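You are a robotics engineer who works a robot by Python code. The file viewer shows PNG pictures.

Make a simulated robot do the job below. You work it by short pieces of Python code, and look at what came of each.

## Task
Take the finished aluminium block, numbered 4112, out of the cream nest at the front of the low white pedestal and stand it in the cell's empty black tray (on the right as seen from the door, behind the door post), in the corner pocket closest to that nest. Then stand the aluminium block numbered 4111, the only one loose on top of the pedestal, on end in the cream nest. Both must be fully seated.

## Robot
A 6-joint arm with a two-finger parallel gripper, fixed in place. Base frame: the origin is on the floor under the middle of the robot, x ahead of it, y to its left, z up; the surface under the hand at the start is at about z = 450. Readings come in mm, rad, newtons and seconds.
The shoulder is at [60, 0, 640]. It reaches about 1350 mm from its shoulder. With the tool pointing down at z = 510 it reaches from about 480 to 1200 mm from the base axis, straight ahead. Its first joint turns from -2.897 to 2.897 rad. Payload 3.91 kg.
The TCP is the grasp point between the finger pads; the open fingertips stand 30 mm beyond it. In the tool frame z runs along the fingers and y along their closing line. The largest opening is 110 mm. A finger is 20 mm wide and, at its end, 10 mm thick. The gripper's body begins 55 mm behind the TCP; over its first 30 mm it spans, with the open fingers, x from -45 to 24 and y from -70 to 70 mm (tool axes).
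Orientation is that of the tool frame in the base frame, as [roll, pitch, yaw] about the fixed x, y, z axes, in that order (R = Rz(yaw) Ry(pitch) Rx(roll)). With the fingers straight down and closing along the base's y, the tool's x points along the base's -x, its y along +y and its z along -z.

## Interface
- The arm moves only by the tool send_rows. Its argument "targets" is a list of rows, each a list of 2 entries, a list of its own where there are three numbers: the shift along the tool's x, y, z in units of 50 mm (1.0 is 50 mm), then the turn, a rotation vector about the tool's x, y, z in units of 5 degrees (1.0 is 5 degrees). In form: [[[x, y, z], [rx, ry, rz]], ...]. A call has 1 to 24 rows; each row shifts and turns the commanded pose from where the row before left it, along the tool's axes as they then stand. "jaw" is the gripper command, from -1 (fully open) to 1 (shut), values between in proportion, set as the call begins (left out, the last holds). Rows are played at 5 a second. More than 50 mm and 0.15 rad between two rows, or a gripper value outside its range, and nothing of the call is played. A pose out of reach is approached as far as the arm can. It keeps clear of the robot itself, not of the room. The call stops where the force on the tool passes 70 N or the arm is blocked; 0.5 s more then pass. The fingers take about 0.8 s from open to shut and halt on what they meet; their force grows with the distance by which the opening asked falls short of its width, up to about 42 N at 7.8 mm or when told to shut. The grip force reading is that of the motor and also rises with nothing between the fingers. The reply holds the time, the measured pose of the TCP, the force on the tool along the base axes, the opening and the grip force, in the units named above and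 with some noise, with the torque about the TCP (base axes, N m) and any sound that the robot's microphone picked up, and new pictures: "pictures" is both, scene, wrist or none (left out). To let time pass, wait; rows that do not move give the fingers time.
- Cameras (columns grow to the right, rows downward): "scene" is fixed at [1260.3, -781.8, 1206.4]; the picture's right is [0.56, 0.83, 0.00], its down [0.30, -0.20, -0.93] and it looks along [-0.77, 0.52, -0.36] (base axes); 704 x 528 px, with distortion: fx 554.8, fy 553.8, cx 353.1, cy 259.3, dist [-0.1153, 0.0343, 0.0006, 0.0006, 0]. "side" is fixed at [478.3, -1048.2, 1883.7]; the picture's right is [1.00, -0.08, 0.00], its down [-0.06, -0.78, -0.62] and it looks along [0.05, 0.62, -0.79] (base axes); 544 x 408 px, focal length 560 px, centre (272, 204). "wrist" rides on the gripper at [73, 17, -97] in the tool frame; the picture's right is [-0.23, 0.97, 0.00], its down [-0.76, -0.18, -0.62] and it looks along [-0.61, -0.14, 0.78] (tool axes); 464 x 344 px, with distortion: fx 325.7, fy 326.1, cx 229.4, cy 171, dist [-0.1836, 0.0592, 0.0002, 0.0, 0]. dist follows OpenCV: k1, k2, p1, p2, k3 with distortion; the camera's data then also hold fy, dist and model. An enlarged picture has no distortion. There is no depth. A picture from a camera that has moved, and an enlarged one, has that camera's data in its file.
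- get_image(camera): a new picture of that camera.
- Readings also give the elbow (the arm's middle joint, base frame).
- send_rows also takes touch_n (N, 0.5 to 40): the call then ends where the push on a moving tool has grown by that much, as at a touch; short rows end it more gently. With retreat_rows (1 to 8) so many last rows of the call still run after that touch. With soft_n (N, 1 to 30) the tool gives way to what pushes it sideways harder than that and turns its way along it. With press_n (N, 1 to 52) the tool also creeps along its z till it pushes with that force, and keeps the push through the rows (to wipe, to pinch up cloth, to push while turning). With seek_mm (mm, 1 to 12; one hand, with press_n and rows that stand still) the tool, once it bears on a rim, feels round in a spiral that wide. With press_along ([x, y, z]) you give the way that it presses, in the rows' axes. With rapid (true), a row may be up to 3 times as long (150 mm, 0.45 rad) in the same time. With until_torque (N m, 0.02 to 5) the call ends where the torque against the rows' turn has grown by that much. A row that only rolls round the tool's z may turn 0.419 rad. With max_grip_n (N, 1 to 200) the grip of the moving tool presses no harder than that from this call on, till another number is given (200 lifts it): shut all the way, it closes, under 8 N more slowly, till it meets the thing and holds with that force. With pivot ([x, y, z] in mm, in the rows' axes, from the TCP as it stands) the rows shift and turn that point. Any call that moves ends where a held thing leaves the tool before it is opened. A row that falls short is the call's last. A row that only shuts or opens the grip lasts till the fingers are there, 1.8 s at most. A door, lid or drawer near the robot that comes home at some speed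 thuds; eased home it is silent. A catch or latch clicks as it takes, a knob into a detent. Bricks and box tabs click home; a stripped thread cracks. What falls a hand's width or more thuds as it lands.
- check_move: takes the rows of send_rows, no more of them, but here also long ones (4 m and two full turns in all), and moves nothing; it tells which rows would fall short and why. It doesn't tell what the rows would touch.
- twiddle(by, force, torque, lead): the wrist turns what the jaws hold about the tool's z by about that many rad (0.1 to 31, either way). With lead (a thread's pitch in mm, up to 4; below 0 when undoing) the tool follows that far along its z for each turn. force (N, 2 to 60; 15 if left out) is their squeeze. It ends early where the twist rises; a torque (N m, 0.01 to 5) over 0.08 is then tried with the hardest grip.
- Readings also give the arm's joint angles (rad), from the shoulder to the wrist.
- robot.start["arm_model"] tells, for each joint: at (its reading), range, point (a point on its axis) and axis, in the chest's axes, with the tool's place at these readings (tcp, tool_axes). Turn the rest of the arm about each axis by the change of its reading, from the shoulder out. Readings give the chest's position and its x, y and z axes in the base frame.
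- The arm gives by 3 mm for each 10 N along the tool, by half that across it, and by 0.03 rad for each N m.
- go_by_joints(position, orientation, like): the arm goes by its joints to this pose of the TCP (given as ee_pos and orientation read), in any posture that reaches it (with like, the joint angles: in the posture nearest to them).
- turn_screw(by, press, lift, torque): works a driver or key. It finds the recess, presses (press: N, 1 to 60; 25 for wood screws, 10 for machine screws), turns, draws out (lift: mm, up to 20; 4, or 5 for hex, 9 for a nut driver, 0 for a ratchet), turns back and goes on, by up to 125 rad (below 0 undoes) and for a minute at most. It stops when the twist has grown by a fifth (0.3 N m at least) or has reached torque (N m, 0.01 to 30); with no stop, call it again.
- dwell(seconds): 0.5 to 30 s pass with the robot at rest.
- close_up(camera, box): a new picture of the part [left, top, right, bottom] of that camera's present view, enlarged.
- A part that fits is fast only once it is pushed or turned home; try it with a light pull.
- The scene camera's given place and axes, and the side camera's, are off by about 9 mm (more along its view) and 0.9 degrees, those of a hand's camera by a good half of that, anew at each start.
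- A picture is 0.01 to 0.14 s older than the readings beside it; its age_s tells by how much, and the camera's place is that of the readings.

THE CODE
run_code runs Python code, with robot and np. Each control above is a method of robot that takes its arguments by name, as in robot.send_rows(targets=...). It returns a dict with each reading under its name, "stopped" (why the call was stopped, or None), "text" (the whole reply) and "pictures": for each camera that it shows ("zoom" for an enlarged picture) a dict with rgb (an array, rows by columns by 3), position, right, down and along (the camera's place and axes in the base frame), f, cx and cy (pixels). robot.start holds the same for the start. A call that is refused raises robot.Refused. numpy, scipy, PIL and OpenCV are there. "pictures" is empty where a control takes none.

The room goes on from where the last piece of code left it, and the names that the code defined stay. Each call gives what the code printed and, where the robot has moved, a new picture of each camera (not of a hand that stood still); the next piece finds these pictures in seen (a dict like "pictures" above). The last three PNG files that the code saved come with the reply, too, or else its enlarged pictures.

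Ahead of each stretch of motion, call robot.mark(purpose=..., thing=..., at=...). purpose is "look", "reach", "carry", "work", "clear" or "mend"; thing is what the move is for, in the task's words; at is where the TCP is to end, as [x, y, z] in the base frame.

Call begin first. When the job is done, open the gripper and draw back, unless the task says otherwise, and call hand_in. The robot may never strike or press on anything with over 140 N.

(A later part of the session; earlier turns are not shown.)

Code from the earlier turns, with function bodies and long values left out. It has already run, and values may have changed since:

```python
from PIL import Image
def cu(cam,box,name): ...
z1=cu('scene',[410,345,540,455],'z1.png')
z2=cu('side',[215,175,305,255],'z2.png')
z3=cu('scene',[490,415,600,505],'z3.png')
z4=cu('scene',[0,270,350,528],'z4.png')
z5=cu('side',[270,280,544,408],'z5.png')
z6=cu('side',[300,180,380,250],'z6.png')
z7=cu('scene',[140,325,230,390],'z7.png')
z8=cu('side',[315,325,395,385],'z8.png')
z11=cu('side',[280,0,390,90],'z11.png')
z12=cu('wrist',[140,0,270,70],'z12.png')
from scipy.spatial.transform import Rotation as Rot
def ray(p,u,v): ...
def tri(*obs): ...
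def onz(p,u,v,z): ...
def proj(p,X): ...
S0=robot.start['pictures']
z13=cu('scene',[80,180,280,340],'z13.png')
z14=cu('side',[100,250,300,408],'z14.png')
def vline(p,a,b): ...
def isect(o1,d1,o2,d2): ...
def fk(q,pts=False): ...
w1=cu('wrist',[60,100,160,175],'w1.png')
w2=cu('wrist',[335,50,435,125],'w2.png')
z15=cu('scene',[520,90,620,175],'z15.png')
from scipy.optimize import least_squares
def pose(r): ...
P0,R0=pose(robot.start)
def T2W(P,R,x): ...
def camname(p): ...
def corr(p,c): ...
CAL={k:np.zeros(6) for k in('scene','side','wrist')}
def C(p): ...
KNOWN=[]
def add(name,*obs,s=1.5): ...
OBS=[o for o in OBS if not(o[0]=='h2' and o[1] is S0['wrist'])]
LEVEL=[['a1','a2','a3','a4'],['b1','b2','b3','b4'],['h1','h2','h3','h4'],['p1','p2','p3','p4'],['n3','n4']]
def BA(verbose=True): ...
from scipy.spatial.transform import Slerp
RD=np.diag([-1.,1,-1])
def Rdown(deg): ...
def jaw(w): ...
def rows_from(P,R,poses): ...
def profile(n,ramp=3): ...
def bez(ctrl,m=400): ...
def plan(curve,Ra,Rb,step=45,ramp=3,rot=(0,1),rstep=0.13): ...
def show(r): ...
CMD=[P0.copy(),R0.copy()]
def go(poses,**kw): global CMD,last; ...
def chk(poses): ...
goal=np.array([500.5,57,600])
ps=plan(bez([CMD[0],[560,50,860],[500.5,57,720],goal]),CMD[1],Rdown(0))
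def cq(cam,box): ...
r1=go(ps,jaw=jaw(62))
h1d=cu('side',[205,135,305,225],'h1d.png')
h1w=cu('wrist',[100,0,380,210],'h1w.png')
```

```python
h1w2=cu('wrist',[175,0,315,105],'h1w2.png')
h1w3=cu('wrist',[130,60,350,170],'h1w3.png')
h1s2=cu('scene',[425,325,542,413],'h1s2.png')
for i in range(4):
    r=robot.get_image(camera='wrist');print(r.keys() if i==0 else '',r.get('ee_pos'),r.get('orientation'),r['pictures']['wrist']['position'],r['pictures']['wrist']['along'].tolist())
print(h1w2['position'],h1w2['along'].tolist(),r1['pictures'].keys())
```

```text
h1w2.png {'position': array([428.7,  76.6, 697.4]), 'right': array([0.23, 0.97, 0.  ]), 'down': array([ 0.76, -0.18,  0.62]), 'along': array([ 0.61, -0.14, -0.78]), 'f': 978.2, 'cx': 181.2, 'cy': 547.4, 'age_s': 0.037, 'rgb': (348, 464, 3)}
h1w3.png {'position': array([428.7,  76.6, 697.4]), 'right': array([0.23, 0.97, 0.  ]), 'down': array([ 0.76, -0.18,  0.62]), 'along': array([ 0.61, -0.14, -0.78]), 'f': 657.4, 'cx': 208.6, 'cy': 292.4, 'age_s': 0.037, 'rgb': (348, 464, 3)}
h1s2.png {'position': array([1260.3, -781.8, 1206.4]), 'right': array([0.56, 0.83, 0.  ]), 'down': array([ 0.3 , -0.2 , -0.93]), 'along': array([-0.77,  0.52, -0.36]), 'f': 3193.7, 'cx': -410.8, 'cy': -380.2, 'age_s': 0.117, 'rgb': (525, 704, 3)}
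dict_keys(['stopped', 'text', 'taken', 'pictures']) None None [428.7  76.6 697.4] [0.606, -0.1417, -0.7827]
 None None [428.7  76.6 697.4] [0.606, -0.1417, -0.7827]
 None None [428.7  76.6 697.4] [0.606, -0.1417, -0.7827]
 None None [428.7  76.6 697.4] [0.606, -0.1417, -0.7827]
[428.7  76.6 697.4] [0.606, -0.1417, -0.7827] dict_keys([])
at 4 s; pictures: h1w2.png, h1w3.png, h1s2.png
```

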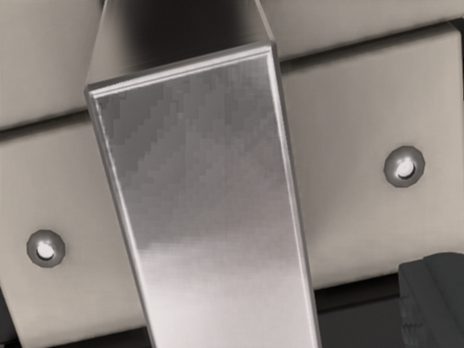

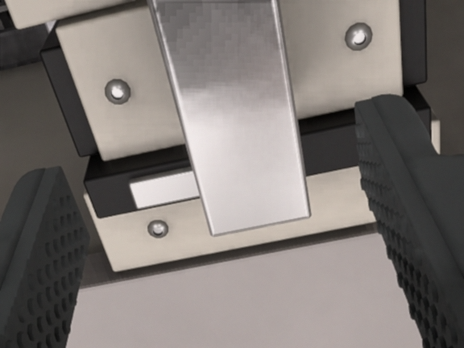

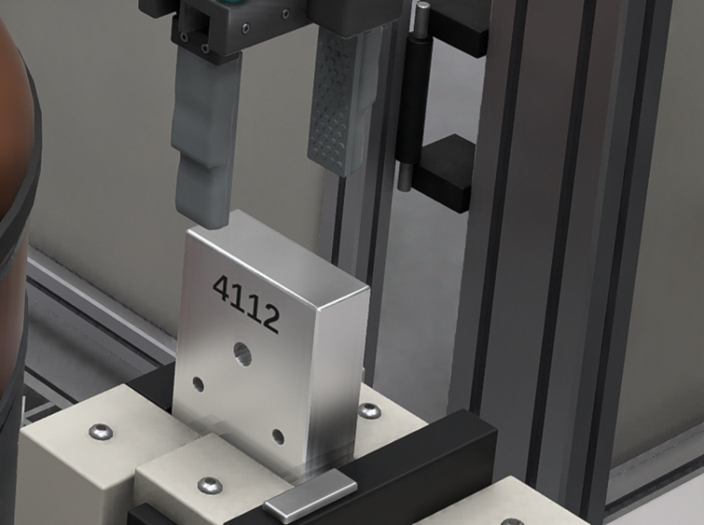

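```python
print(r1['text']);print(r['text'],r['taken'])
print(seen.keys() if 'seen' in globals() else None)
def camT(p):
    A=np.stack([p['right'],p['down'],p['along']],1).astype(float);U,_,Vt=np.linalg.svd(A);return np.array(p['position'],float),U@Vt
c0,A0=camT(S0['wrist']);c1,A1=camT(h1w2);P1,R1=pose(r1)
print(R0.T@(c0-P0),R1.T@(c1-P1));print((R0.T@A0).T.round(4).tolist());print((R1.T@A1).T.round(4).tolist())
print(fk(r1['joint angles'])[0])
```

```text
time: 4.2
ee_pos: [500.2, 58.4, 602.0]
orientation: [3.139, 0.0, -3.141]
force: [-0.1, 0.6, -0.2]
ft_torque: [0.03, -0.01, 0.01]
grip_width: 61.9
grip_force: 0.0
joint angles: [-0.131, 0.07, 0.0, 2.456, 0.002, 0.614, 0.131]
elbow: [150.3, 11.4, 1229.5]
joints allow a turn about the tool's z of: [2.793, -3.142]
chest position: [61.9, 0.1, 639.4]
chest axes: [[1.0, 0.0, -0.0027], [0.0, 1.0, -0.0002], [0.0027, 0.0002, 1.0]]
taken 
dict_keys(['scene', 'wrist', 'side'])
[ 73.    18.79 -97.  ] [ 71.49  18.49 -95.35]
[[-0.2275, 0.9738, -0.0003], [-0.7613, -0.178, -0.6235], [-0.6072, -0.1416, 0.7818]]
[[-0.229, 0.9734, 0.0019], [-0.7618, -0.178, -0.6228], [-0.606, -0.1441, 0.7823]]
[497.92  57.9  603.19]
at 4 s; pictures: none, as the robot has not moved
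```

```python
Mp=np.array([72.7,18,-96.7]);MR=Rot.from_matrix([R0.T@A0,R1.T@A1]).mean().as_matrix()
def toolfrom(p):
    c,A=camT(p);R=A@MR.T;return c-R@Mp,R
T0=toolfrom(S0['wrist']);T1=toolfrom(h1w2);print(T0[0],T1[0],Rot.from_matrix(T1[1]@RD.T).as_rotvec(degrees=True))
KNOWN.clear()
for x,p,u,v in [([10,-55,30],w1,235,105),([-10,-55,30],w1,312,252),([10,55,30],w2,94,106),([-10,55,30],w2,89,274),([10,55,30],z15,417,421),([-10,55,30],z15,478,429),([0,-64,30],z11,255,362)]:
    KNOWN.append((T2W(*T0,x)[0],p,u,v,4))
for x,p,u,v,s in [([10,-31,30],h1w3,61,166,2),([-10,-31,30],h1w3,86,236,3),([10,31,30],h1w3,355,101,2),([-10,31,30],h1w3,361,178,4),([10,31,30],h1s2,307,157,2),([-10,31,30],h1s2,339,177,2),([0,-40,30],h1d,246,292,3)]:
    KNOWN.append((T2W(*T1,x)[0],p,u,v,s))
add('a1',(h1w2,86,90),s=3);add('a2',(h1w2,274,42),s=3);add('a3',(h1w3,311,216),s=2);add('a4',(h1w3,212,236),s=2)
add('n1',(h1w,95,11));add('n2',(h1w3,118,91));add('n3',(h1w3,158,228));add('n5',(h1w3,358,37),(z1,403,233))
LEVEL.append(['n2','n5'])
PT=BA()
a=np.array([PT[k] for k in('a1','a2','a3','a4')]);print(a.mean(0),np.degrees(np.arctan2(*((a[2]+a[3]-a[0]-a[1])[[1,0]]))))
```

```text
[ 700.18   35.05 1079.23] [501.33  58.74 600.62] [ 0.09  0.04 -0.01]
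cost 25.917698110621906
scene [-7.06 -7.45  8.63] [ 0.63  0.48 -0.13]
side [-0.14  1.96 -2.07] [ 0.56  0.24 -0.15]
wrist [-3.97  4.07  3.17] [-0.4   0.84  0.13]
a1 [468.01  50.92 538.59] [0.45 0.46 0.73]
a2 [468.    79.66 538.59] [0.43 0.45 0.74]
a3 [538.02  79.83 538.65] [0.61 0.53 0.7 ]
a4 [537.92  50.95 538.69] [0.6  0.54 0.68]
b1 [761.11 -53.08 554.69] [0.95 1.37 1.05]
b2 [789.28 -59.11 554.77] [0.98 1.43 1.06]
b3 [804.57   9.94 554.75] [0.92 1.47 1.06]
b4 [776.35  15.95 554.62] [0.9  1.41 1.05]
b5 [761.37 -52.27 447.79] [1.52 2.42 2.5 ]
b6 [789.85 -59.48 450.53] [1.51 2.47 2.52]
h1 [ 746.42 -134.2   450.23] [1.26 1.57 1.4 ]
h2 [746.18 214.59 450.18] [1.29 2.31 1.49]
h3 [1095.61 -134.2   450.23] [2.03 2.64 1.52]
h4 [1094.96  214.53  450.29] [2.16 2.93 1.53]
n1 [463.33  15.35 454.75] [0.57 0.61 1.01]
n2 [518.87  20.71 459.91] [0.59 0.58 0.82]
n3 [590.47  15.76 444.75] [0.74 0.76 0.84]
n4 [590.74 115.31 444.86] [0.91 1.25 1.01]
n5 [519.34 109.79 460.02] [0.6  0.62 0.88]
p1 [ 638.58 -643.15  880.07] [2.28 1.79 2.37]
p2 [ 639.93 -607.19  880.02] [2.19 1.77 2.35]
p3 [ 704.91 -607.11  880.14] [2.17 1.87 2.36]
p4 [ 704.93 -643.5   880.3 ] [2.27 1.88 2.38]
ts [ 609.66 -681.29  881.34] [2.34 1.78 2.53]
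  resid [511.31  27.79 570.57] wrist (86, 236) [6.13 3.29]
  resid [511.32  89.79 570.67] wrist (361, 178) [-0.42  7.81]
  resid [511.32  89.79 570.67] scene (339, 177) [4.3  0.39]
[502.99  65.34 538.63] 0.08225612799708151
at 4 s; pictures: none, as the robot has not moved
```

```python
from PIL import ImageDraw
def overlay(p,polys,name,k=2,pts=()):
    im=Image.fromarray(p['rgb']).resize((p['rgb'].shape[1]*k,p['rgb'].shape[0]*k),Image.BICUBIC);d=ImageDraw.Draw(im);c=C(p)
    for X,col in polys:
        uv=(proj(c,X)+.5)*k-.5;d.line([tuple(x) for x in uv],fill=col,width=1)
    for X,col in pts:
        for u,v in (proj(c,X)+.5)*k-.5: d.line([u-4,v,u+4,v],fill=col);d.line([u,v-4,u,v+4],fill=col)
    im.save(name)
def pads(T,w): return [(T2W(*T,[[10,s*w/2,-20],[10,s*w/2,30],[-10,s*w/2,30],[-10,s*w/2,-20]]),'yellow') for s in(-1,1)]
loop=lambda a:np.r_[a,a[:1]]
pl=pads(T1,62)+[(loop(a),'red'),(np.array([[450,58.7,538.6],[560,58.7,538.6]]),'lime')]
overlay(h1w,pl,'o1.png');overlay(h1s2,pl,'o2.png')
overlay(S0['wrist'],pads(T0,110),'o3.png')
```

```text
at 4 s; pictures: o1.png, o2.png, o3.png
```

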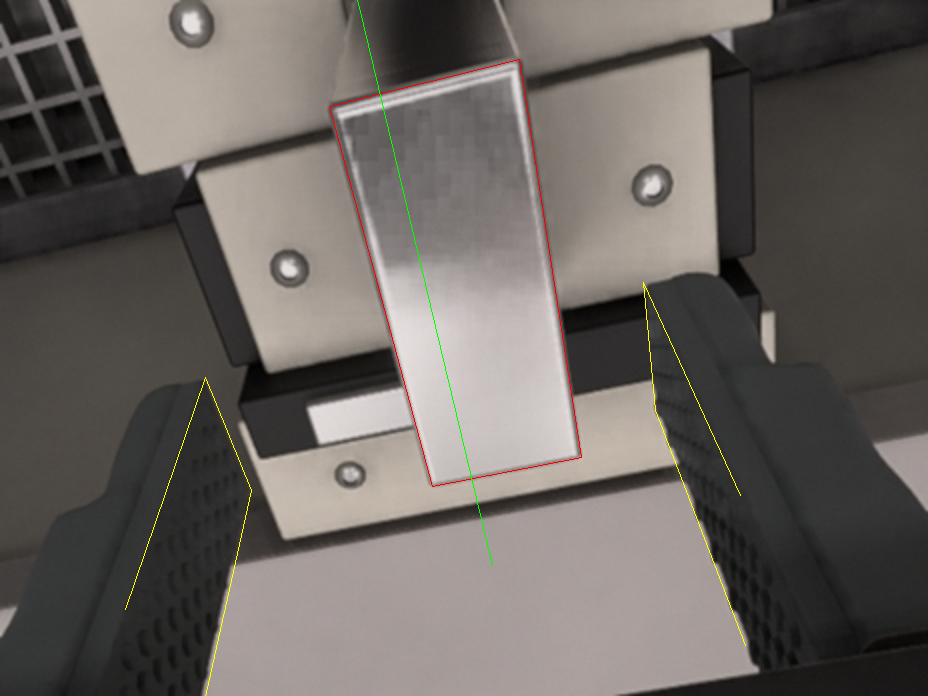

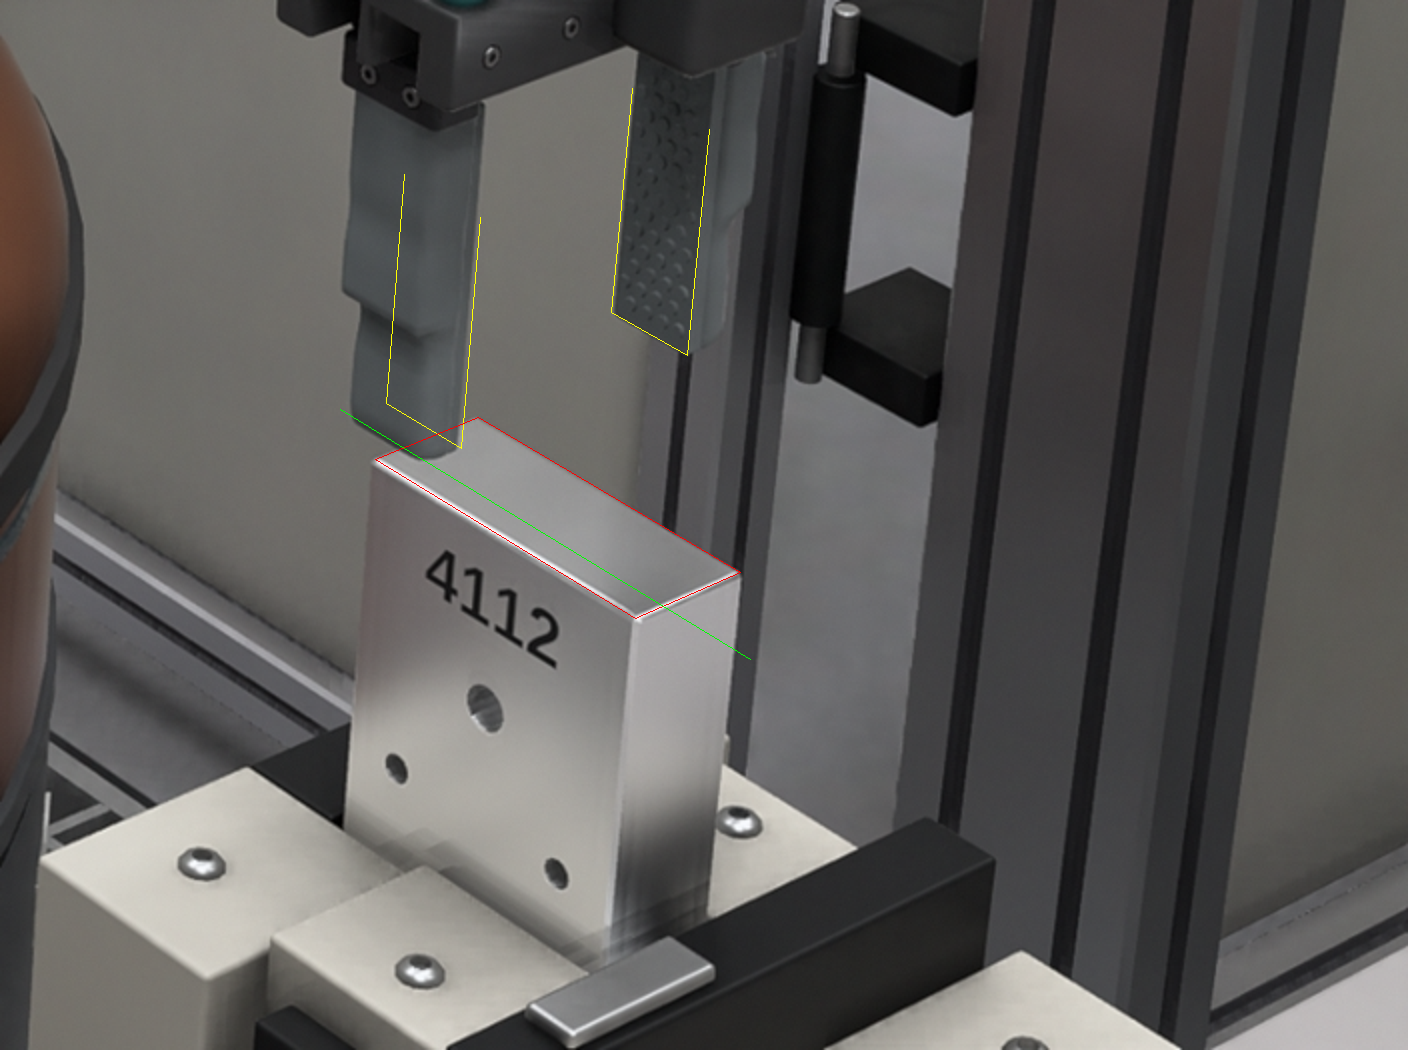

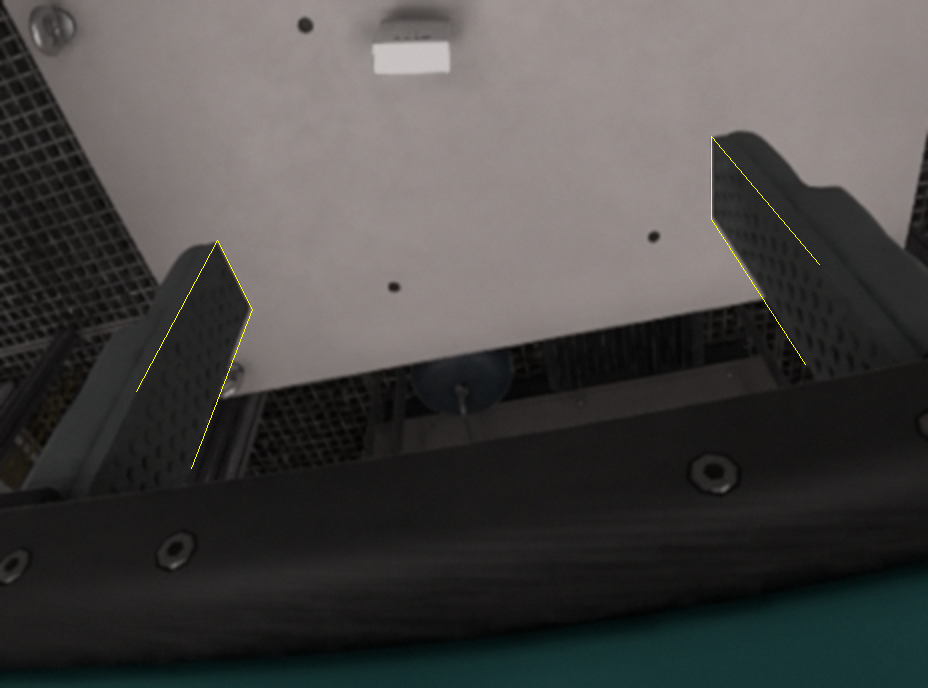

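```python
goal=CMD[0]+np.array([1.7,6.6,-82])
robot.mark(purpose='reach',thing='aluminium block 4112 in the cream nest',at=goal.round(1).tolist())
ps=plan(bez([CMD[0],CMD[0]+[1.7,6.6,-20],goal+[0,0,30],goal]),CMD[1],Rdown(0),step=28,ramp=2)
r2=go(ps)
g1w=cu('wrist',[90,0,400,232],'g1w.png')
g1s=cu('scene',[425,325,542,413],'g1s.png')
g1d=cu('side',[205,165,296,233],'g1d.png')
T2=toolfrom(g1w);print(T2[0],Rot.from_matrix(T2[1]@RD.T).as_rotvec(degrees=True),CMD[0])
pl=pads(T2,62)+[(loop(a),'red')]
overlay(g1w,pl,'g1w.png');overlay(g1s,pl,'g1s.png')
```

```text
{'stopped': None, 'time': 5.7, 'ee_pos': [501.9, 65.5, 519.9], 'orientation': [3.141, -0.003, 3.141], 'force': [-1.0, 0.1, 0.1], 'ft_torque': [-0.02, 0.0, -0.02], 'grip_width': 61.9, 'grip_force': 0.0, 'joint angles': [-0.147, 0.225, 0.0, 2.496, 0.002, 0.419, 0.145]}
g1w.png {'position': array([428.8,  82.8, 615.9]), 'right': array([ 0.23,  0.97, -0.  ]), 'down': array([ 0.76, -0.18,  0.62]), 'along': array([ 0.61, -0.14, -0.78]), 'f': 443.4, 'cx': 206.7, 'cy': 258.7, 'age_s': 0.047, 'rgb': (348, 464, 3)}
g1s.png {'position': array([1260.3, -781.8, 1206.4]), 'right': array([0.56, 0.83, 0.  ]), 'down': array([ 0.3 , -0.2 , -0.93]), 'along': array([-0.77,  0.52, -0.36]), 'f': 3193.7, 'cx': -410.8, 'cy': -380.2, 'age_s': 0.094, 'rgb': (525, 704, 3)}
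g1d.png {'position': array([  478.3, -1048.2,  1883.7]), 'right': array([ 1.  , -0.08,  0.  ]), 'down': array([-0.06, -0.78, -0.62]), 'along': array([ 0.05,  0.62, -0.79]), 'f': 3350.6, 'cx': 400.5, 'cy': 233.9, 'age_s': 0.071, 'rgb': (408, 544, 3)}
[501.42  65.07 519.09] [0.03 0.08 0.17] [502.2  63.6 518. ]
at 6 s; pictures: scene, wrist, side, g1d.png, g1w.png, g1s.png
```

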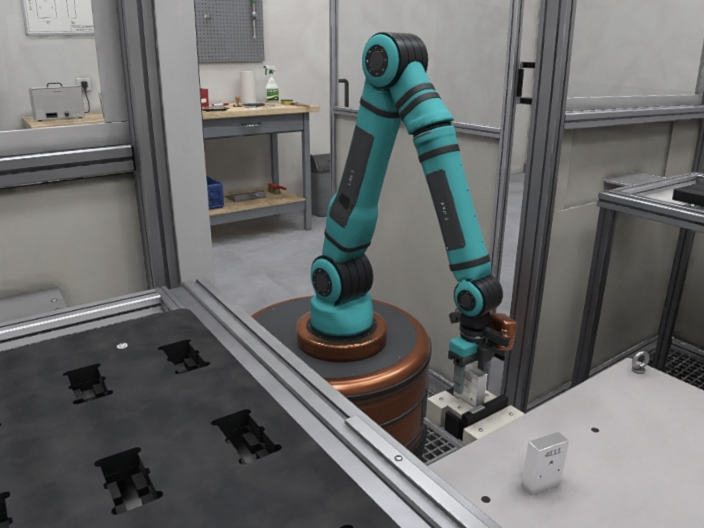

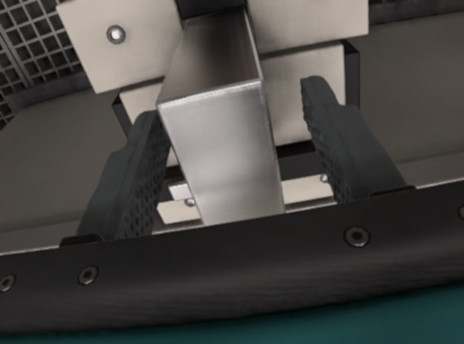

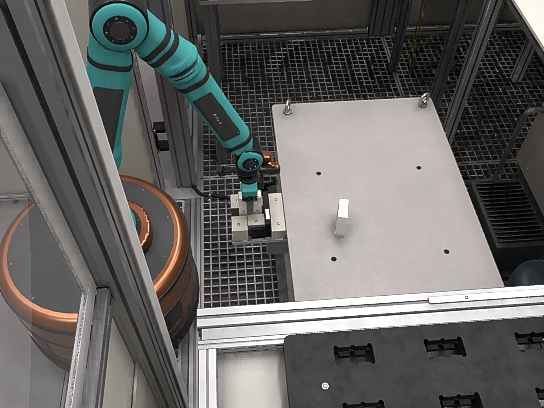

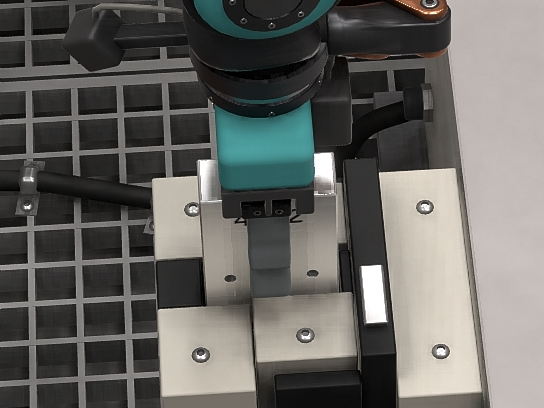

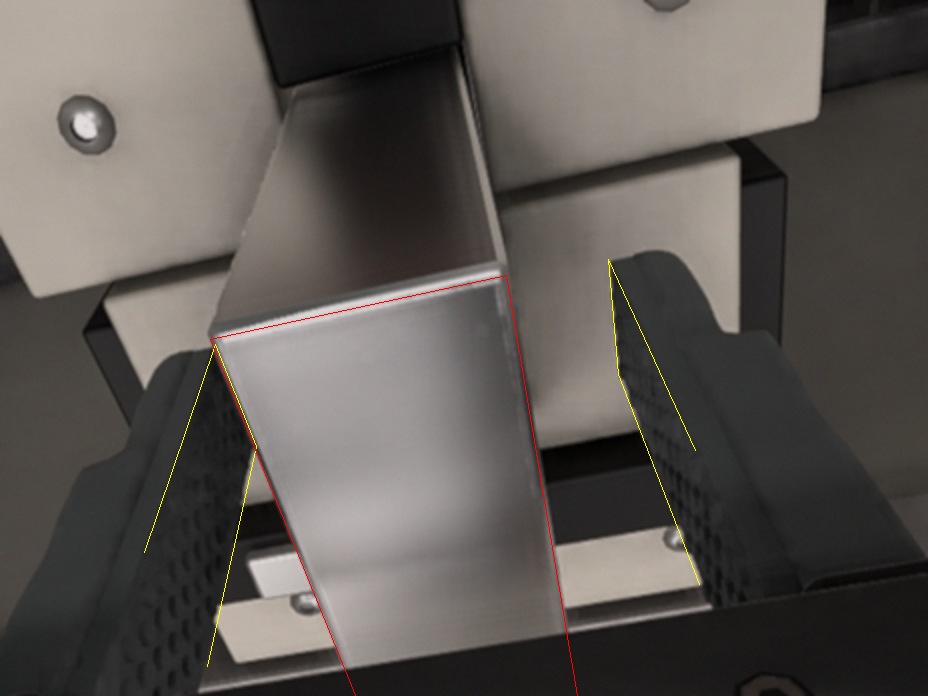

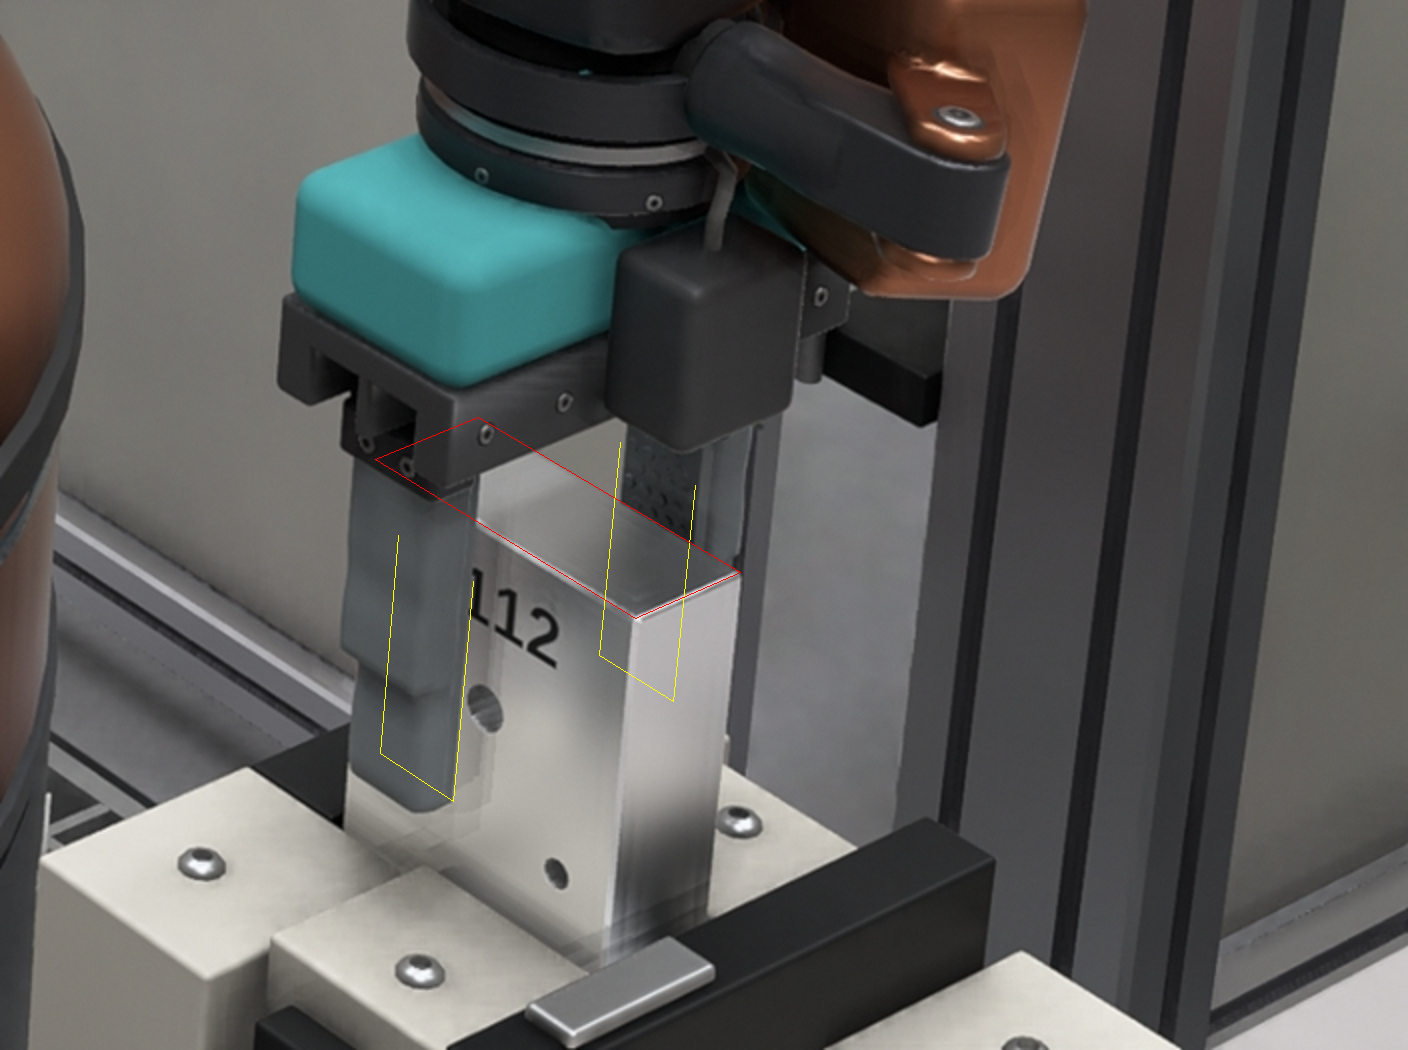

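```python
r3=go([(CMD[0].copy(),CMD[1].copy())],jaw=1)
print(r3['text'])
g2w=cu('wrist',[90,0,400,232],'g2w.png')
g2s=cu('scene',[425,325,542,413],'g2s.png')
g2d=cq('side',[205,165,296,233]);g2wf=robot.get_image(camera='wrist')['pictures']['wrist']
T3=toolfrom(g2w);print(T3[0],Rot.from_matrix(T3[1]@RD.T).as_rotvec(degrees=True),CMD[0])
NESTCMD=[CMD[0].copy(),CMD[1].copy()]
```

```text
{'stopped': None, 'time': 6.5, 'ee_pos': [502.3, 65.8, 519.7], 'orientation': [3.141, -0.003, 3.141], 'force': [-2.8, 1.1, 0.6], 'ft_torque': [0.04, 0.01, -0.05], 'grip_width': 29.7, 'grip_force': 42.6, 'joint angles': [-0.147, 0.227, 0.0, 2.494, 0.002, 0.419, 0.145]}
time: 6.5
ee_pos: [502.3, 65.8, 519.7]
orientation: [3.141, -0.003, 3.141]
force: [-2.8, 1.1, 0.6]
mean force: [-1.03, 0.78, 0.23]
ft_torque: [0.04, 0.01, -0.05]
grip_width: 29.7
grip_force: 42.6
joint angles: [-0.147, 0.227, 0.0, 2.494, 0.002, 0.419, 0.145]
elbow: [237.8, 26.0, 1206.7]
joints allow a turn about the tool's z of: [2.793, -3.142]
chest position: [62.2, 0.1, 639.4]
chest axes: [[1.0, 0.0, -0.0031], [0.0, 1.0, -0.0004], [0.0031, 0.0004, 1.0]]
g2w.png {'position': array([429.3,  83.1, 615.8]), 'right': array([ 0.23,  0.97, -0.  ]), 'down': array([ 0.76, -0.18,  0.62]), 'along': array([ 0.61, -0.14, -0.78]), 'f': 443.4, 'cx': 206.7, 'cy': 258.7, 'age_s': 0.048, 'rgb': (348, 464, 3)}
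g2s.png {'position': array([1260.3, -781.8, 1206.4]), 'right': array([0.56, 0.83, 0.  ]), 'down': array([ 0.3 , -0.2 , -0.93]), 'along': array([-0.77,  0.52, -0.36]), 'f': 3193.7, 'cx': -410.8, 'cy': -380.2, 'age_s': 0.095, 'rgb': (525, 704, 3)}
[501.89  65.35 518.97] [0.02 0.1  0.17] [502.2  63.6 518. ]
at 7 s; pictures: scene, wrist, side, g2w.png, g2s.png
```

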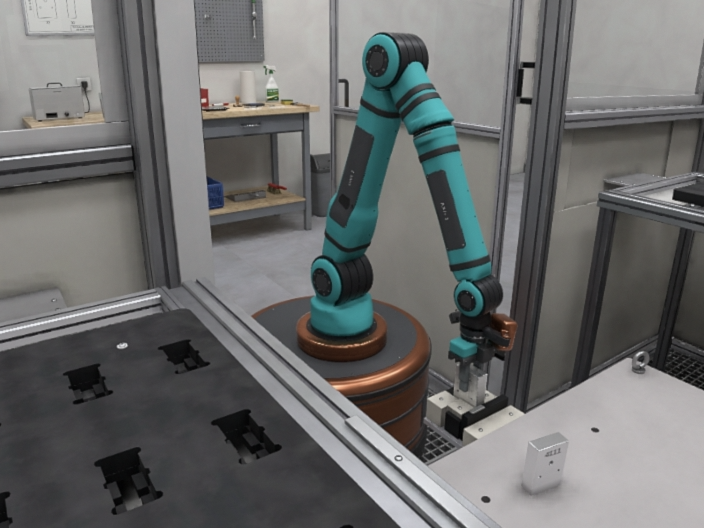

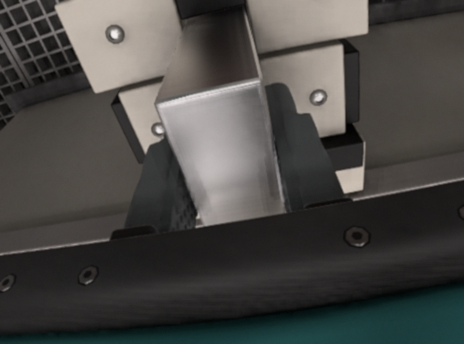

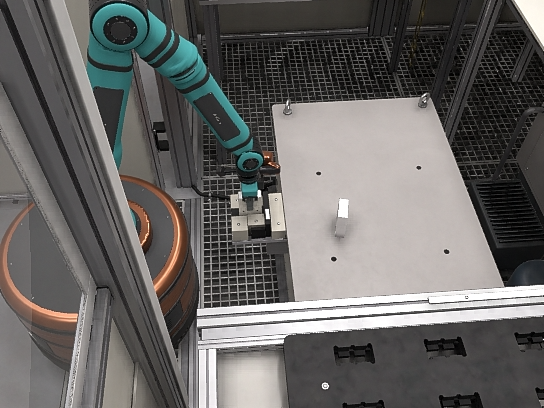

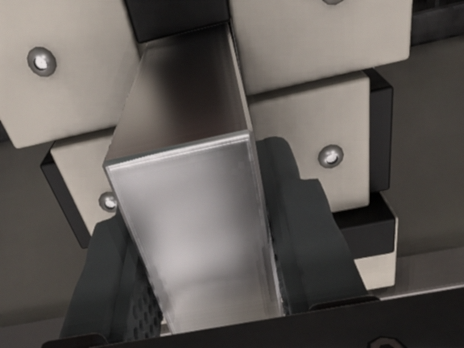

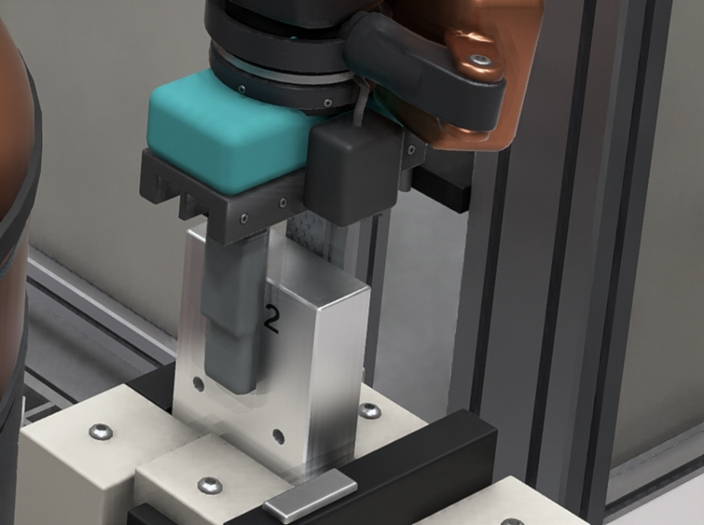

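```python
robot.mark(purpose='carry',thing='aluminium block 4112',at=[672,-625,990])
ps=[(CMD[0]+[0,0,d],CMD[1].copy()) for d in (5,10,15,20,25,30,35,40,45)]
r4=go(ps,touch_n=22)
l1w=cu('wrist',[90,0,400,232],'l1w.png')
l1s=cu('scene',[425,325,542,413],'l1s.png')
l1d=cu('side',[205,165,296,233],'l1d.png')
T4=toolfrom(l1w);print(T4[0],Rot.from_matrix(T4[1]@RD.T).as_rotvec(degrees=True),CMD[0])
```

```text
{'stopped': None, 'time': 8.8, 'ee_pos': [501.3, 64.7, 564.9], 'orientation': [3.141, -0.003, 3.141], 'force': [-0.7, 1.2, -5.8], 'ft_torque': [-0.01, 0.01, 0.01], 'grip_width': 29.7, 'grip_force': 41.9, 'joint angles': [-0.147, 0.138, 0.0, 2.473, 0.002, 0.529, 0.145]}
l1w.png {'position': array([428.5,  83.5, 661. ]), 'right': array([0.23, 0.97, 0.  ]), 'down': array([ 0.76, -0.18,  0.62]), 'along': array([ 0.61, -0.14, -0.78]), 'f': 443.4, 'cx': 206.7, 'cy': 258.7, 'age_s': 0.049, 'rgb': (348, 464, 3)}
l1s.png {'position': array([1260.3, -781.8, 1206.4]), 'right': array([0.56, 0.83, 0.  ]), 'down': array([ 0.3 , -0.2 , -0.93]), 'along': array([-0.77,  0.52, -0.36]), 'f': 3193.7, 'cx': -410.8, 'cy': -380.2, 'age_s': 0.063, 'rgb': (525, 704, 3)}
l1d.png {'position': array([  478.3, -1048.2,  1883.7]), 'right': array([ 1.  , -0.08,  0.  ]), 'down': array([-0.06, -0.78, -0.62]), 'along': array([ 0.05,  0.62, -0.79]), 'f': 3350.6, 'cx': 400.5, 'cy': 233.9, 'age_s': 0.106, 'rgb': (408, 544, 3)}
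[501.07  65.84 564.14] [0.13 0.1  0.09] [502.2  63.6 563. ]
at 9 s; pictures: scene, wrist, side, l1w.png, l1s.png, l1d.png
```

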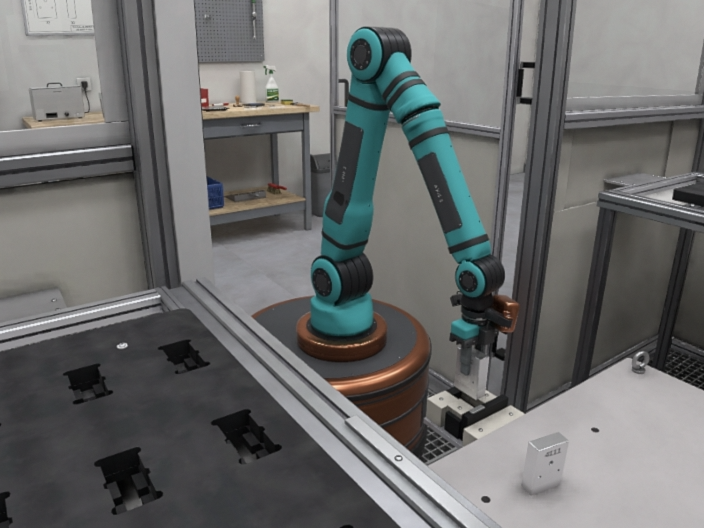

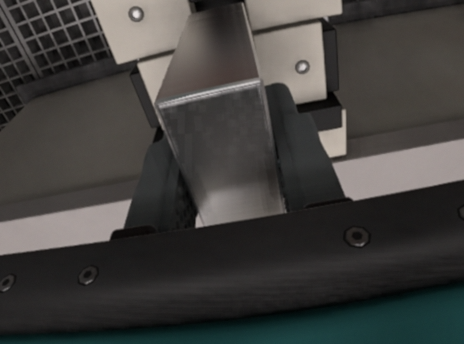

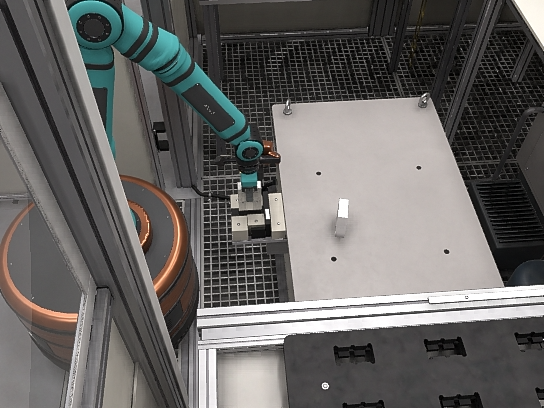

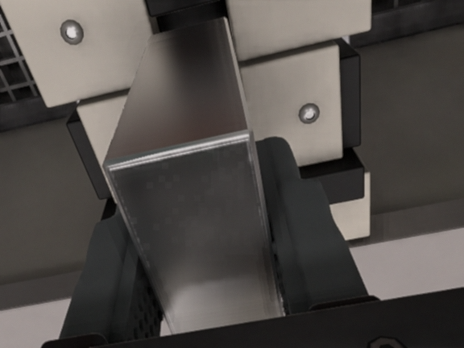

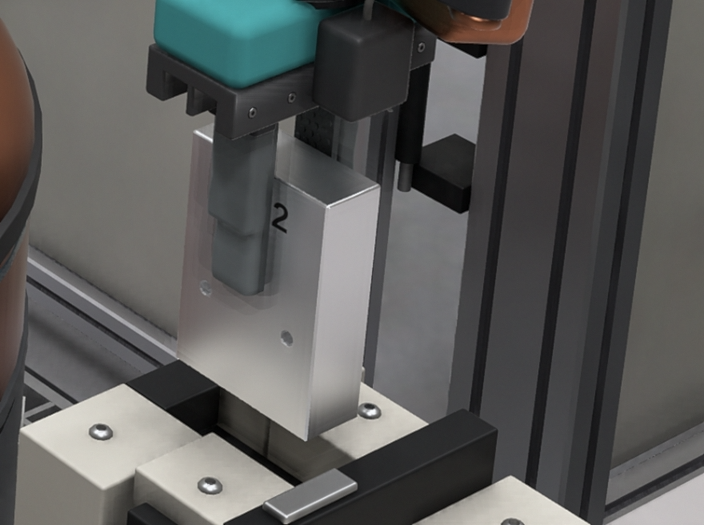

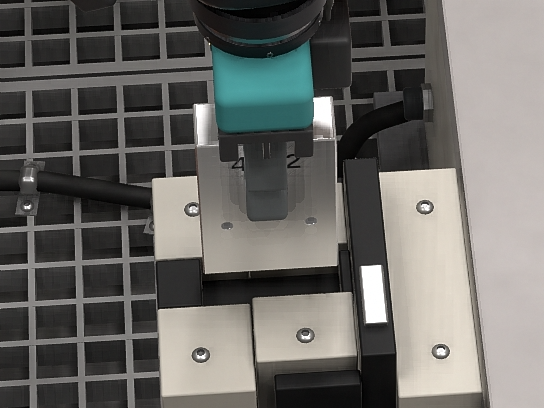

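```python
for u,v in [((177,357),(204,274)),((306,441),(337,267))]:
    X,e=tri((C(l1s),*u),(C(l1d),*v));print(X,e,T4[1].T@(X-T4[0]))
print('rail',tri((C(z13),440,318),(C(z14),266,152)),tri((C(z13),366,335),(C(z14),266,200)))
print('strip screw',tri((C(S0['scene']),398,458),(C(z5),390,188)))
A=vline(C(z13),(445,0),(472,340));B=vline(C(z14),(125,0),(240,390));post=isect(A[0],A[1],B[0],B[1]);print('post',post,isect(A[0],A[2],B[0],B[2]))
def ik(P,R,q0):
    idx=[0,1,3,4,5,6]
    def f(x):
        q=np.zeros(7);q[idx]=x;p,r=fk(q);return np.r_[p-P,300*Rot.from_matrix(r@R.T).as_rotvec()]
    q=np.zeros(7);q[idx]=least_squares(f,np.array(q0)[idx]).x;return q
def segd(p,a,b):
    t=np.clip((p-a)@(b-a)/max((b-a)@(b-a),1e-9),0,1);return np.linalg.norm(a+t*(b-a)-p)
goal=np.array([672,-626.5,990])
ps=plan(bez([CMD[0],CMD[0]+[0,0,260],[590,-60,1050],[672,-420,1050],[672,-626.5,1060],goal]),CMD[1],Rdown(0),step=48,ramp=2.5)
q=r4['joint angles']
for P,R in ps:
    q=ik(P,R,q);L=fk(q,True)
    print(P,'post',round(min(segd(post,L[i][:2],L[i+1][:2]) for i in range(7))),'elbow',L[3],q)
chk(ps)
```

```text
[467.29  51.29 478.48] [0.2, 0.2] [ 33.66 -14.69  85.68]
[538.26  50.82 478.83] [0.5, 0.5] [-37.31 -15.27  85.21]
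rail (array([ 374.16, -489.59,  848.5 ]), [0.7, 0.7]) (array([ 374.28, -530.58,  847.88]), [0.3, 0.3])
strip screw (array([ 930.3 , -509.54,  857.93]), [0.2, 0.2])
post [ 286.56 -440.7 ] [ 279.04 -439.99]
[502.27  63.5  574.5 ] post 468 elbow [ 180.62   17.17 1222.13] [-0.14  0.13  0.    2.46 -0.    0.55  0.14]
[503.11  62.24 605.12] post 468 elbow [ 150.06   12.5  1227.75] [-0.14  0.08  0.    2.44 -0.    0.62  0.14]
[506.26  57.08 652.63] post 466 elbow [ 108.48    6.05 1232.73] [-0.13  0.    0.    2.4  -0.    0.73  0.13]
[511.53  47.61 699.28] post 462 elbow [  75.26    1.45 1234.53] [-0.11 -0.05  0.    2.35 -0.    0.84  0.11]
[518.74  33.42 744.44] post 456 elbow [  50.75   -0.83 1234.66] [-0.07 -0.09  0.    2.29 -0.    0.94  0.07]
[527.63  14.3  787.43] post 447 elbow [  34.83   -0.92 1234.19] [-0.03 -0.12  0.    2.23 -0.    1.03  0.03]
[537.89  -9.75 827.55] post 436 elbow [  27.09    0.53 1233.81] [ 0.02 -0.13  0.    2.16 -0.    1.11 -0.02]
[549.15 -38.4  864.22] post 422 elbow [  26.87    2.46 1233.79] [ 0.08 -0.13  0.    2.09  0.    1.18 -0.08]
[561.01 -71.15 897.09] post 404 elbow [  33.28    3.66 1234.11] [ 0.14 -0.12  0.    2.02  0.    1.24 -0.14]
[ 573.12 -107.35  926.  ] post 385 elbow [  45.27    2.95 1234.54] [ 0.21 -0.1   0.    1.95  0.    1.3  -0.21]
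[ 585.19 -146.36  951.03] post 364 elbow [  61.67   -0.59 1234.73] [ 0.27 -0.08  0.    1.87  0.    1.34 -0.27]
[ 596.98 -187.59  972.37] post 341 elbow [  81.37   -7.58 1234.3 ] [ 0.34 -0.04  0.    1.8   0.    1.38 -0.34]
[ 608.34 -230.55  990.27] post 318 elbow [ 103.32  -18.32 1232.88] [ 0.4   0.    0.    1.72  0.    1.42 -0.4 ]
[ 619.13 -274.83 1004.99] post 296 elbow [ 126.64  -32.86 1230.09] [ 0.46  0.05  0.    1.64  0.    1.45 -0.46]
[ 629.26 -320.15 1016.78] post 273 elbow [ 150.64  -51.07 1225.58] [ 0.51  0.1   0.    1.56  0.    1.48 -0.51]
[ 638.66 -366.25 1025.79] post 251 elbow [ 174.76  -72.72 1219.03] [ 0.56  0.15  0.    1.48  0.    1.51 -0.56]
[ 647.25 -412.95 1032.1 ] post 230 elbow [ 198.61  -97.55 1210.11] [ 0.61  0.21  0.    1.4   0.    1.54 -0.61]
[ 654.95 -460.1  1035.64] post 210 elbow [ 221.85 -125.24 1198.46] [ 0.66  0.27  0.    1.3   0.    1.56 -0.66]
[ 661.63 -507.53 1036.05] post 191 elbow [ 244.2  -155.46 1183.75] [ 0.7   0.34  0.    1.21  0.    1.59 -0.7 ]
[ 667.11 -554.95 1032.23] post 172 elbow [ 265.25 -187.68 1165.76] [ 0.74  0.41  0.    1.12  0.    1.62 -0.74]
[ 670.94 -601.07 1020.42] post 155 elbow [ 283.7  -220.15 1145.25] [ 0.78  0.48  0.    1.03  0.    1.63 -0.78]
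[ 671.97 -624.07 1001.14] post 147 elbow [ 290.74 -235.35 1135.13] [ 0.8   0.51  0.    1.02  0.    1.62 -0.8 ]
[ 672.  -626.5  990. ] post 146 elbow [ 290.6  -236.12 1134.83] [ 0.8   0.51  0.    1.04  0.    1.6  -0.8 ]
23 every row is in reach
at 9 s; pictures: scene, wrist, side
```

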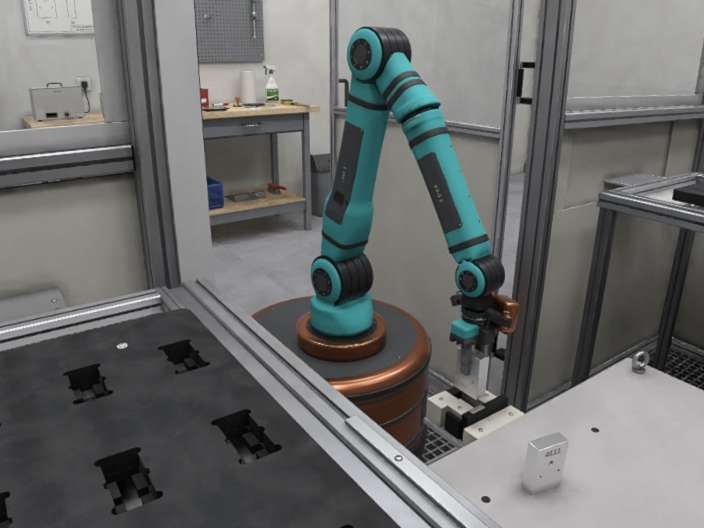

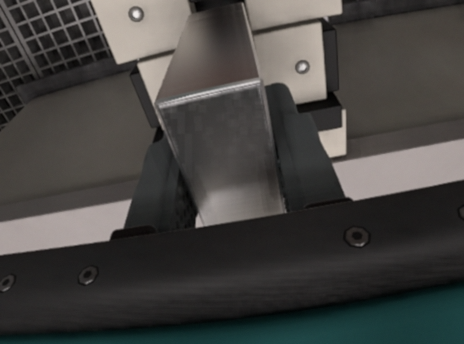

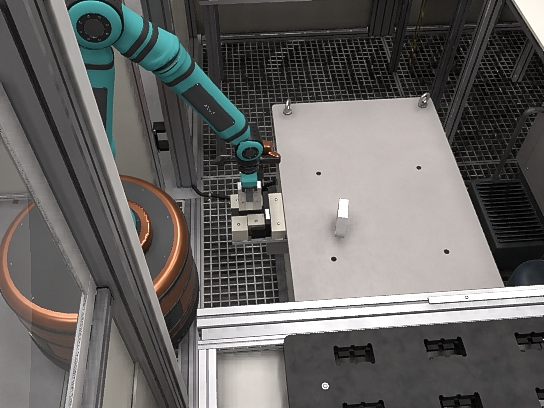

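```python
goal=np.array([670.7,-626.9,984])
robot.mark(purpose='carry',thing='aluminium block 4112 to the corner pocket of the black tray',at=goal.tolist())
ps=plan(bez([CMD[0],CMD[0]+[0,0,260],[590,-60,1040],[671,-420,1040],[670.7,-626.9,1055],goal]),CMD[1],Rdown(0),step=48,ramp=2.5)
print(len(ps))
r5=go(ps)
t1s=cu('scene',[125,295,242,383],'t1s.png')
t1d=cu('side',[310,310,401,378],'t1d.png')
t1wf=robot.get_image(camera='wrist')['pictures']['wrist']
T5=toolfrom(t1wf);print(T5[0],Rot.from_matrix(T5[1]@RD.T).as_rotvec(degrees=True),CMD[0])
```

```text
23
{'stopped': None, 'time': 14.4, 'ee_pos': [669.2, -627.0, 985.0], 'orientation': [3.139, -0.005, 3.141], 'force': [0.1, -0.1, -5.8], 'ft_torque': [0.01, 0.01, 0.0], 'grip_width': 29.7, 'grip_force': 41.9, 'joint angles': [0.799, 0.496, 0.0, 1.058, 0.0, 1.587, -0.799]}
t1s.png {'position': array([1260.3, -781.8, 1206.4]), 'right': array([0.56, 0.83, 0.  ]), 'down': array([ 0.3 , -0.2 , -0.93]), 'along': array([-0.77,  0.52, -0.36]), 'f': 3193.0, 'cx': 1346.8, 'cy': -206.6, 'age_s': 0.066, 'rgb': (525, 704, 3)}
t1d.png {'position': array([  478.3, -1048.2,  1883.7]), 'right': array([ 1.  , -0.08,  0.  ]), 'down': array([-0.06, -0.78, -0.62]), 'along': array([ 0.05,  0.62, -0.79]), 'f': 3350.6, 'cx': -227.2, 'cy': -632.9, 'age_s': 0.11, 'rgb': (408, 544, 3)}
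[ 670.18 -626.91  984.42] [0.08 0.2  0.05] [ 670.7 -626.9  984. ]
at 14 s; pictures: scene, wrist, side, t1s.png, t1d.png
```

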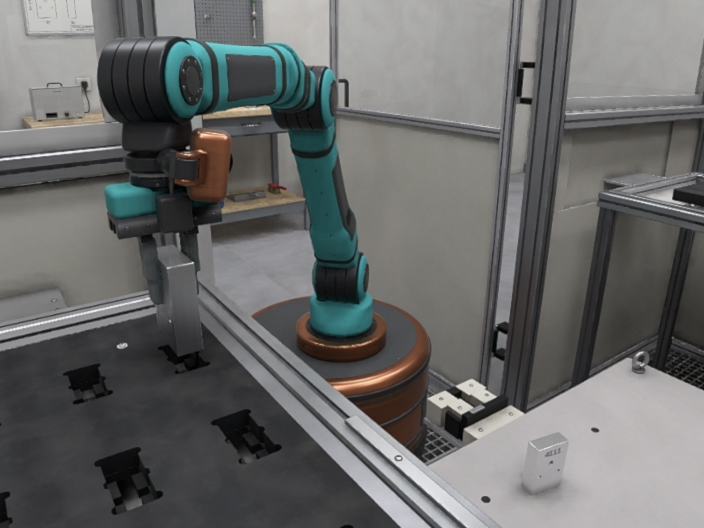

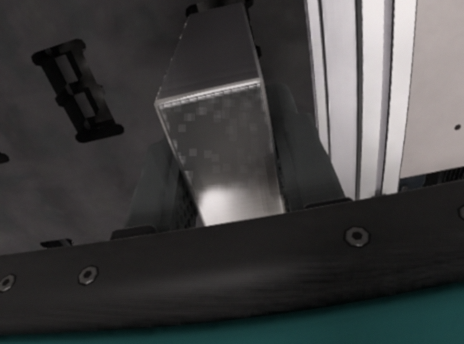

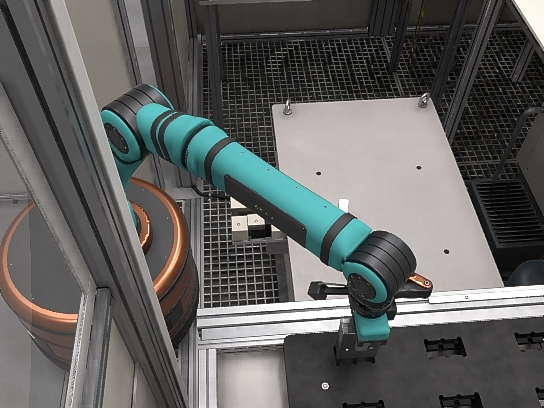

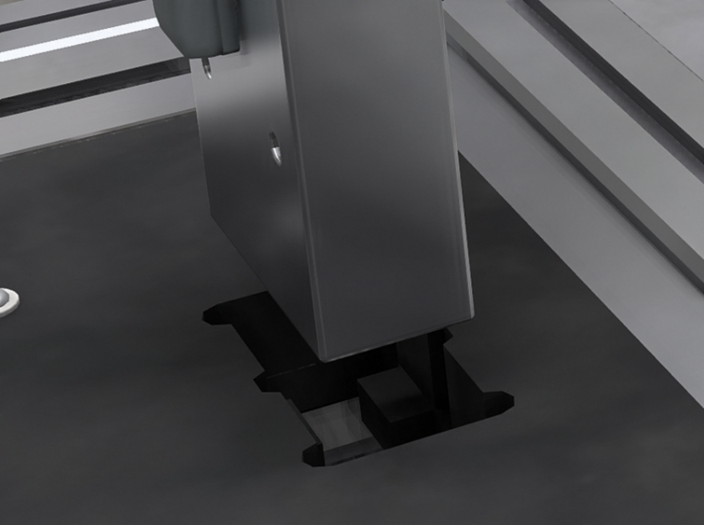

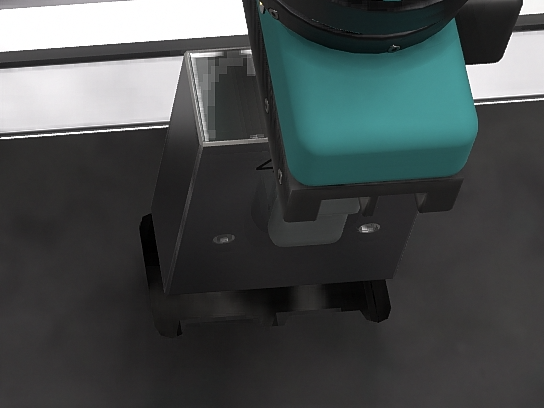

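```python
def enh(p,name,box=None,k=2,g=.5,hi=None,grid=0):
    a=p['rgb'].astype(float)
    if box is None: box=[0,0,a.shape[1],a.shape[0]]
    a=a[box[1]:box[3],box[0]:box[2]];hi=hi or 255
    im=Image.fromarray((255*np.clip(a/hi,0,1)**g).astype(np.uint8)).resize((a.shape[1]*k,a.shape[0]*k),Image.BICUBIC)
    if grid:
        d=ImageDraw.Draw(im)
        for u in range(-(-box[0]//grid)*grid,box[2],grid):
            x=(u-box[0]+.5)*k-.5;d.line([x,0,x,8],fill='yellow');d.text((x+2,8),str(u),fill='yellow')
        for v in range(-(-box[1]//grid)*grid,box[3],grid):
            y=(v-box[1]+.5)*k-.5;d.line([0,y,8,y],fill='yellow');d.text((10,y-4),str(v),fill='yellow')
    im.save(name)
t1w=cq('wrist',[165,0,285,90])
enh(z8,'e1.png',g=.7,hi=130);enh(t1d,'e2.png',g=.7,hi=130);enh(t1w,'e3.png',g=.7,hi=110)
```

```text
at 14 s; pictures: e1.png, e2.png, e3.png
```

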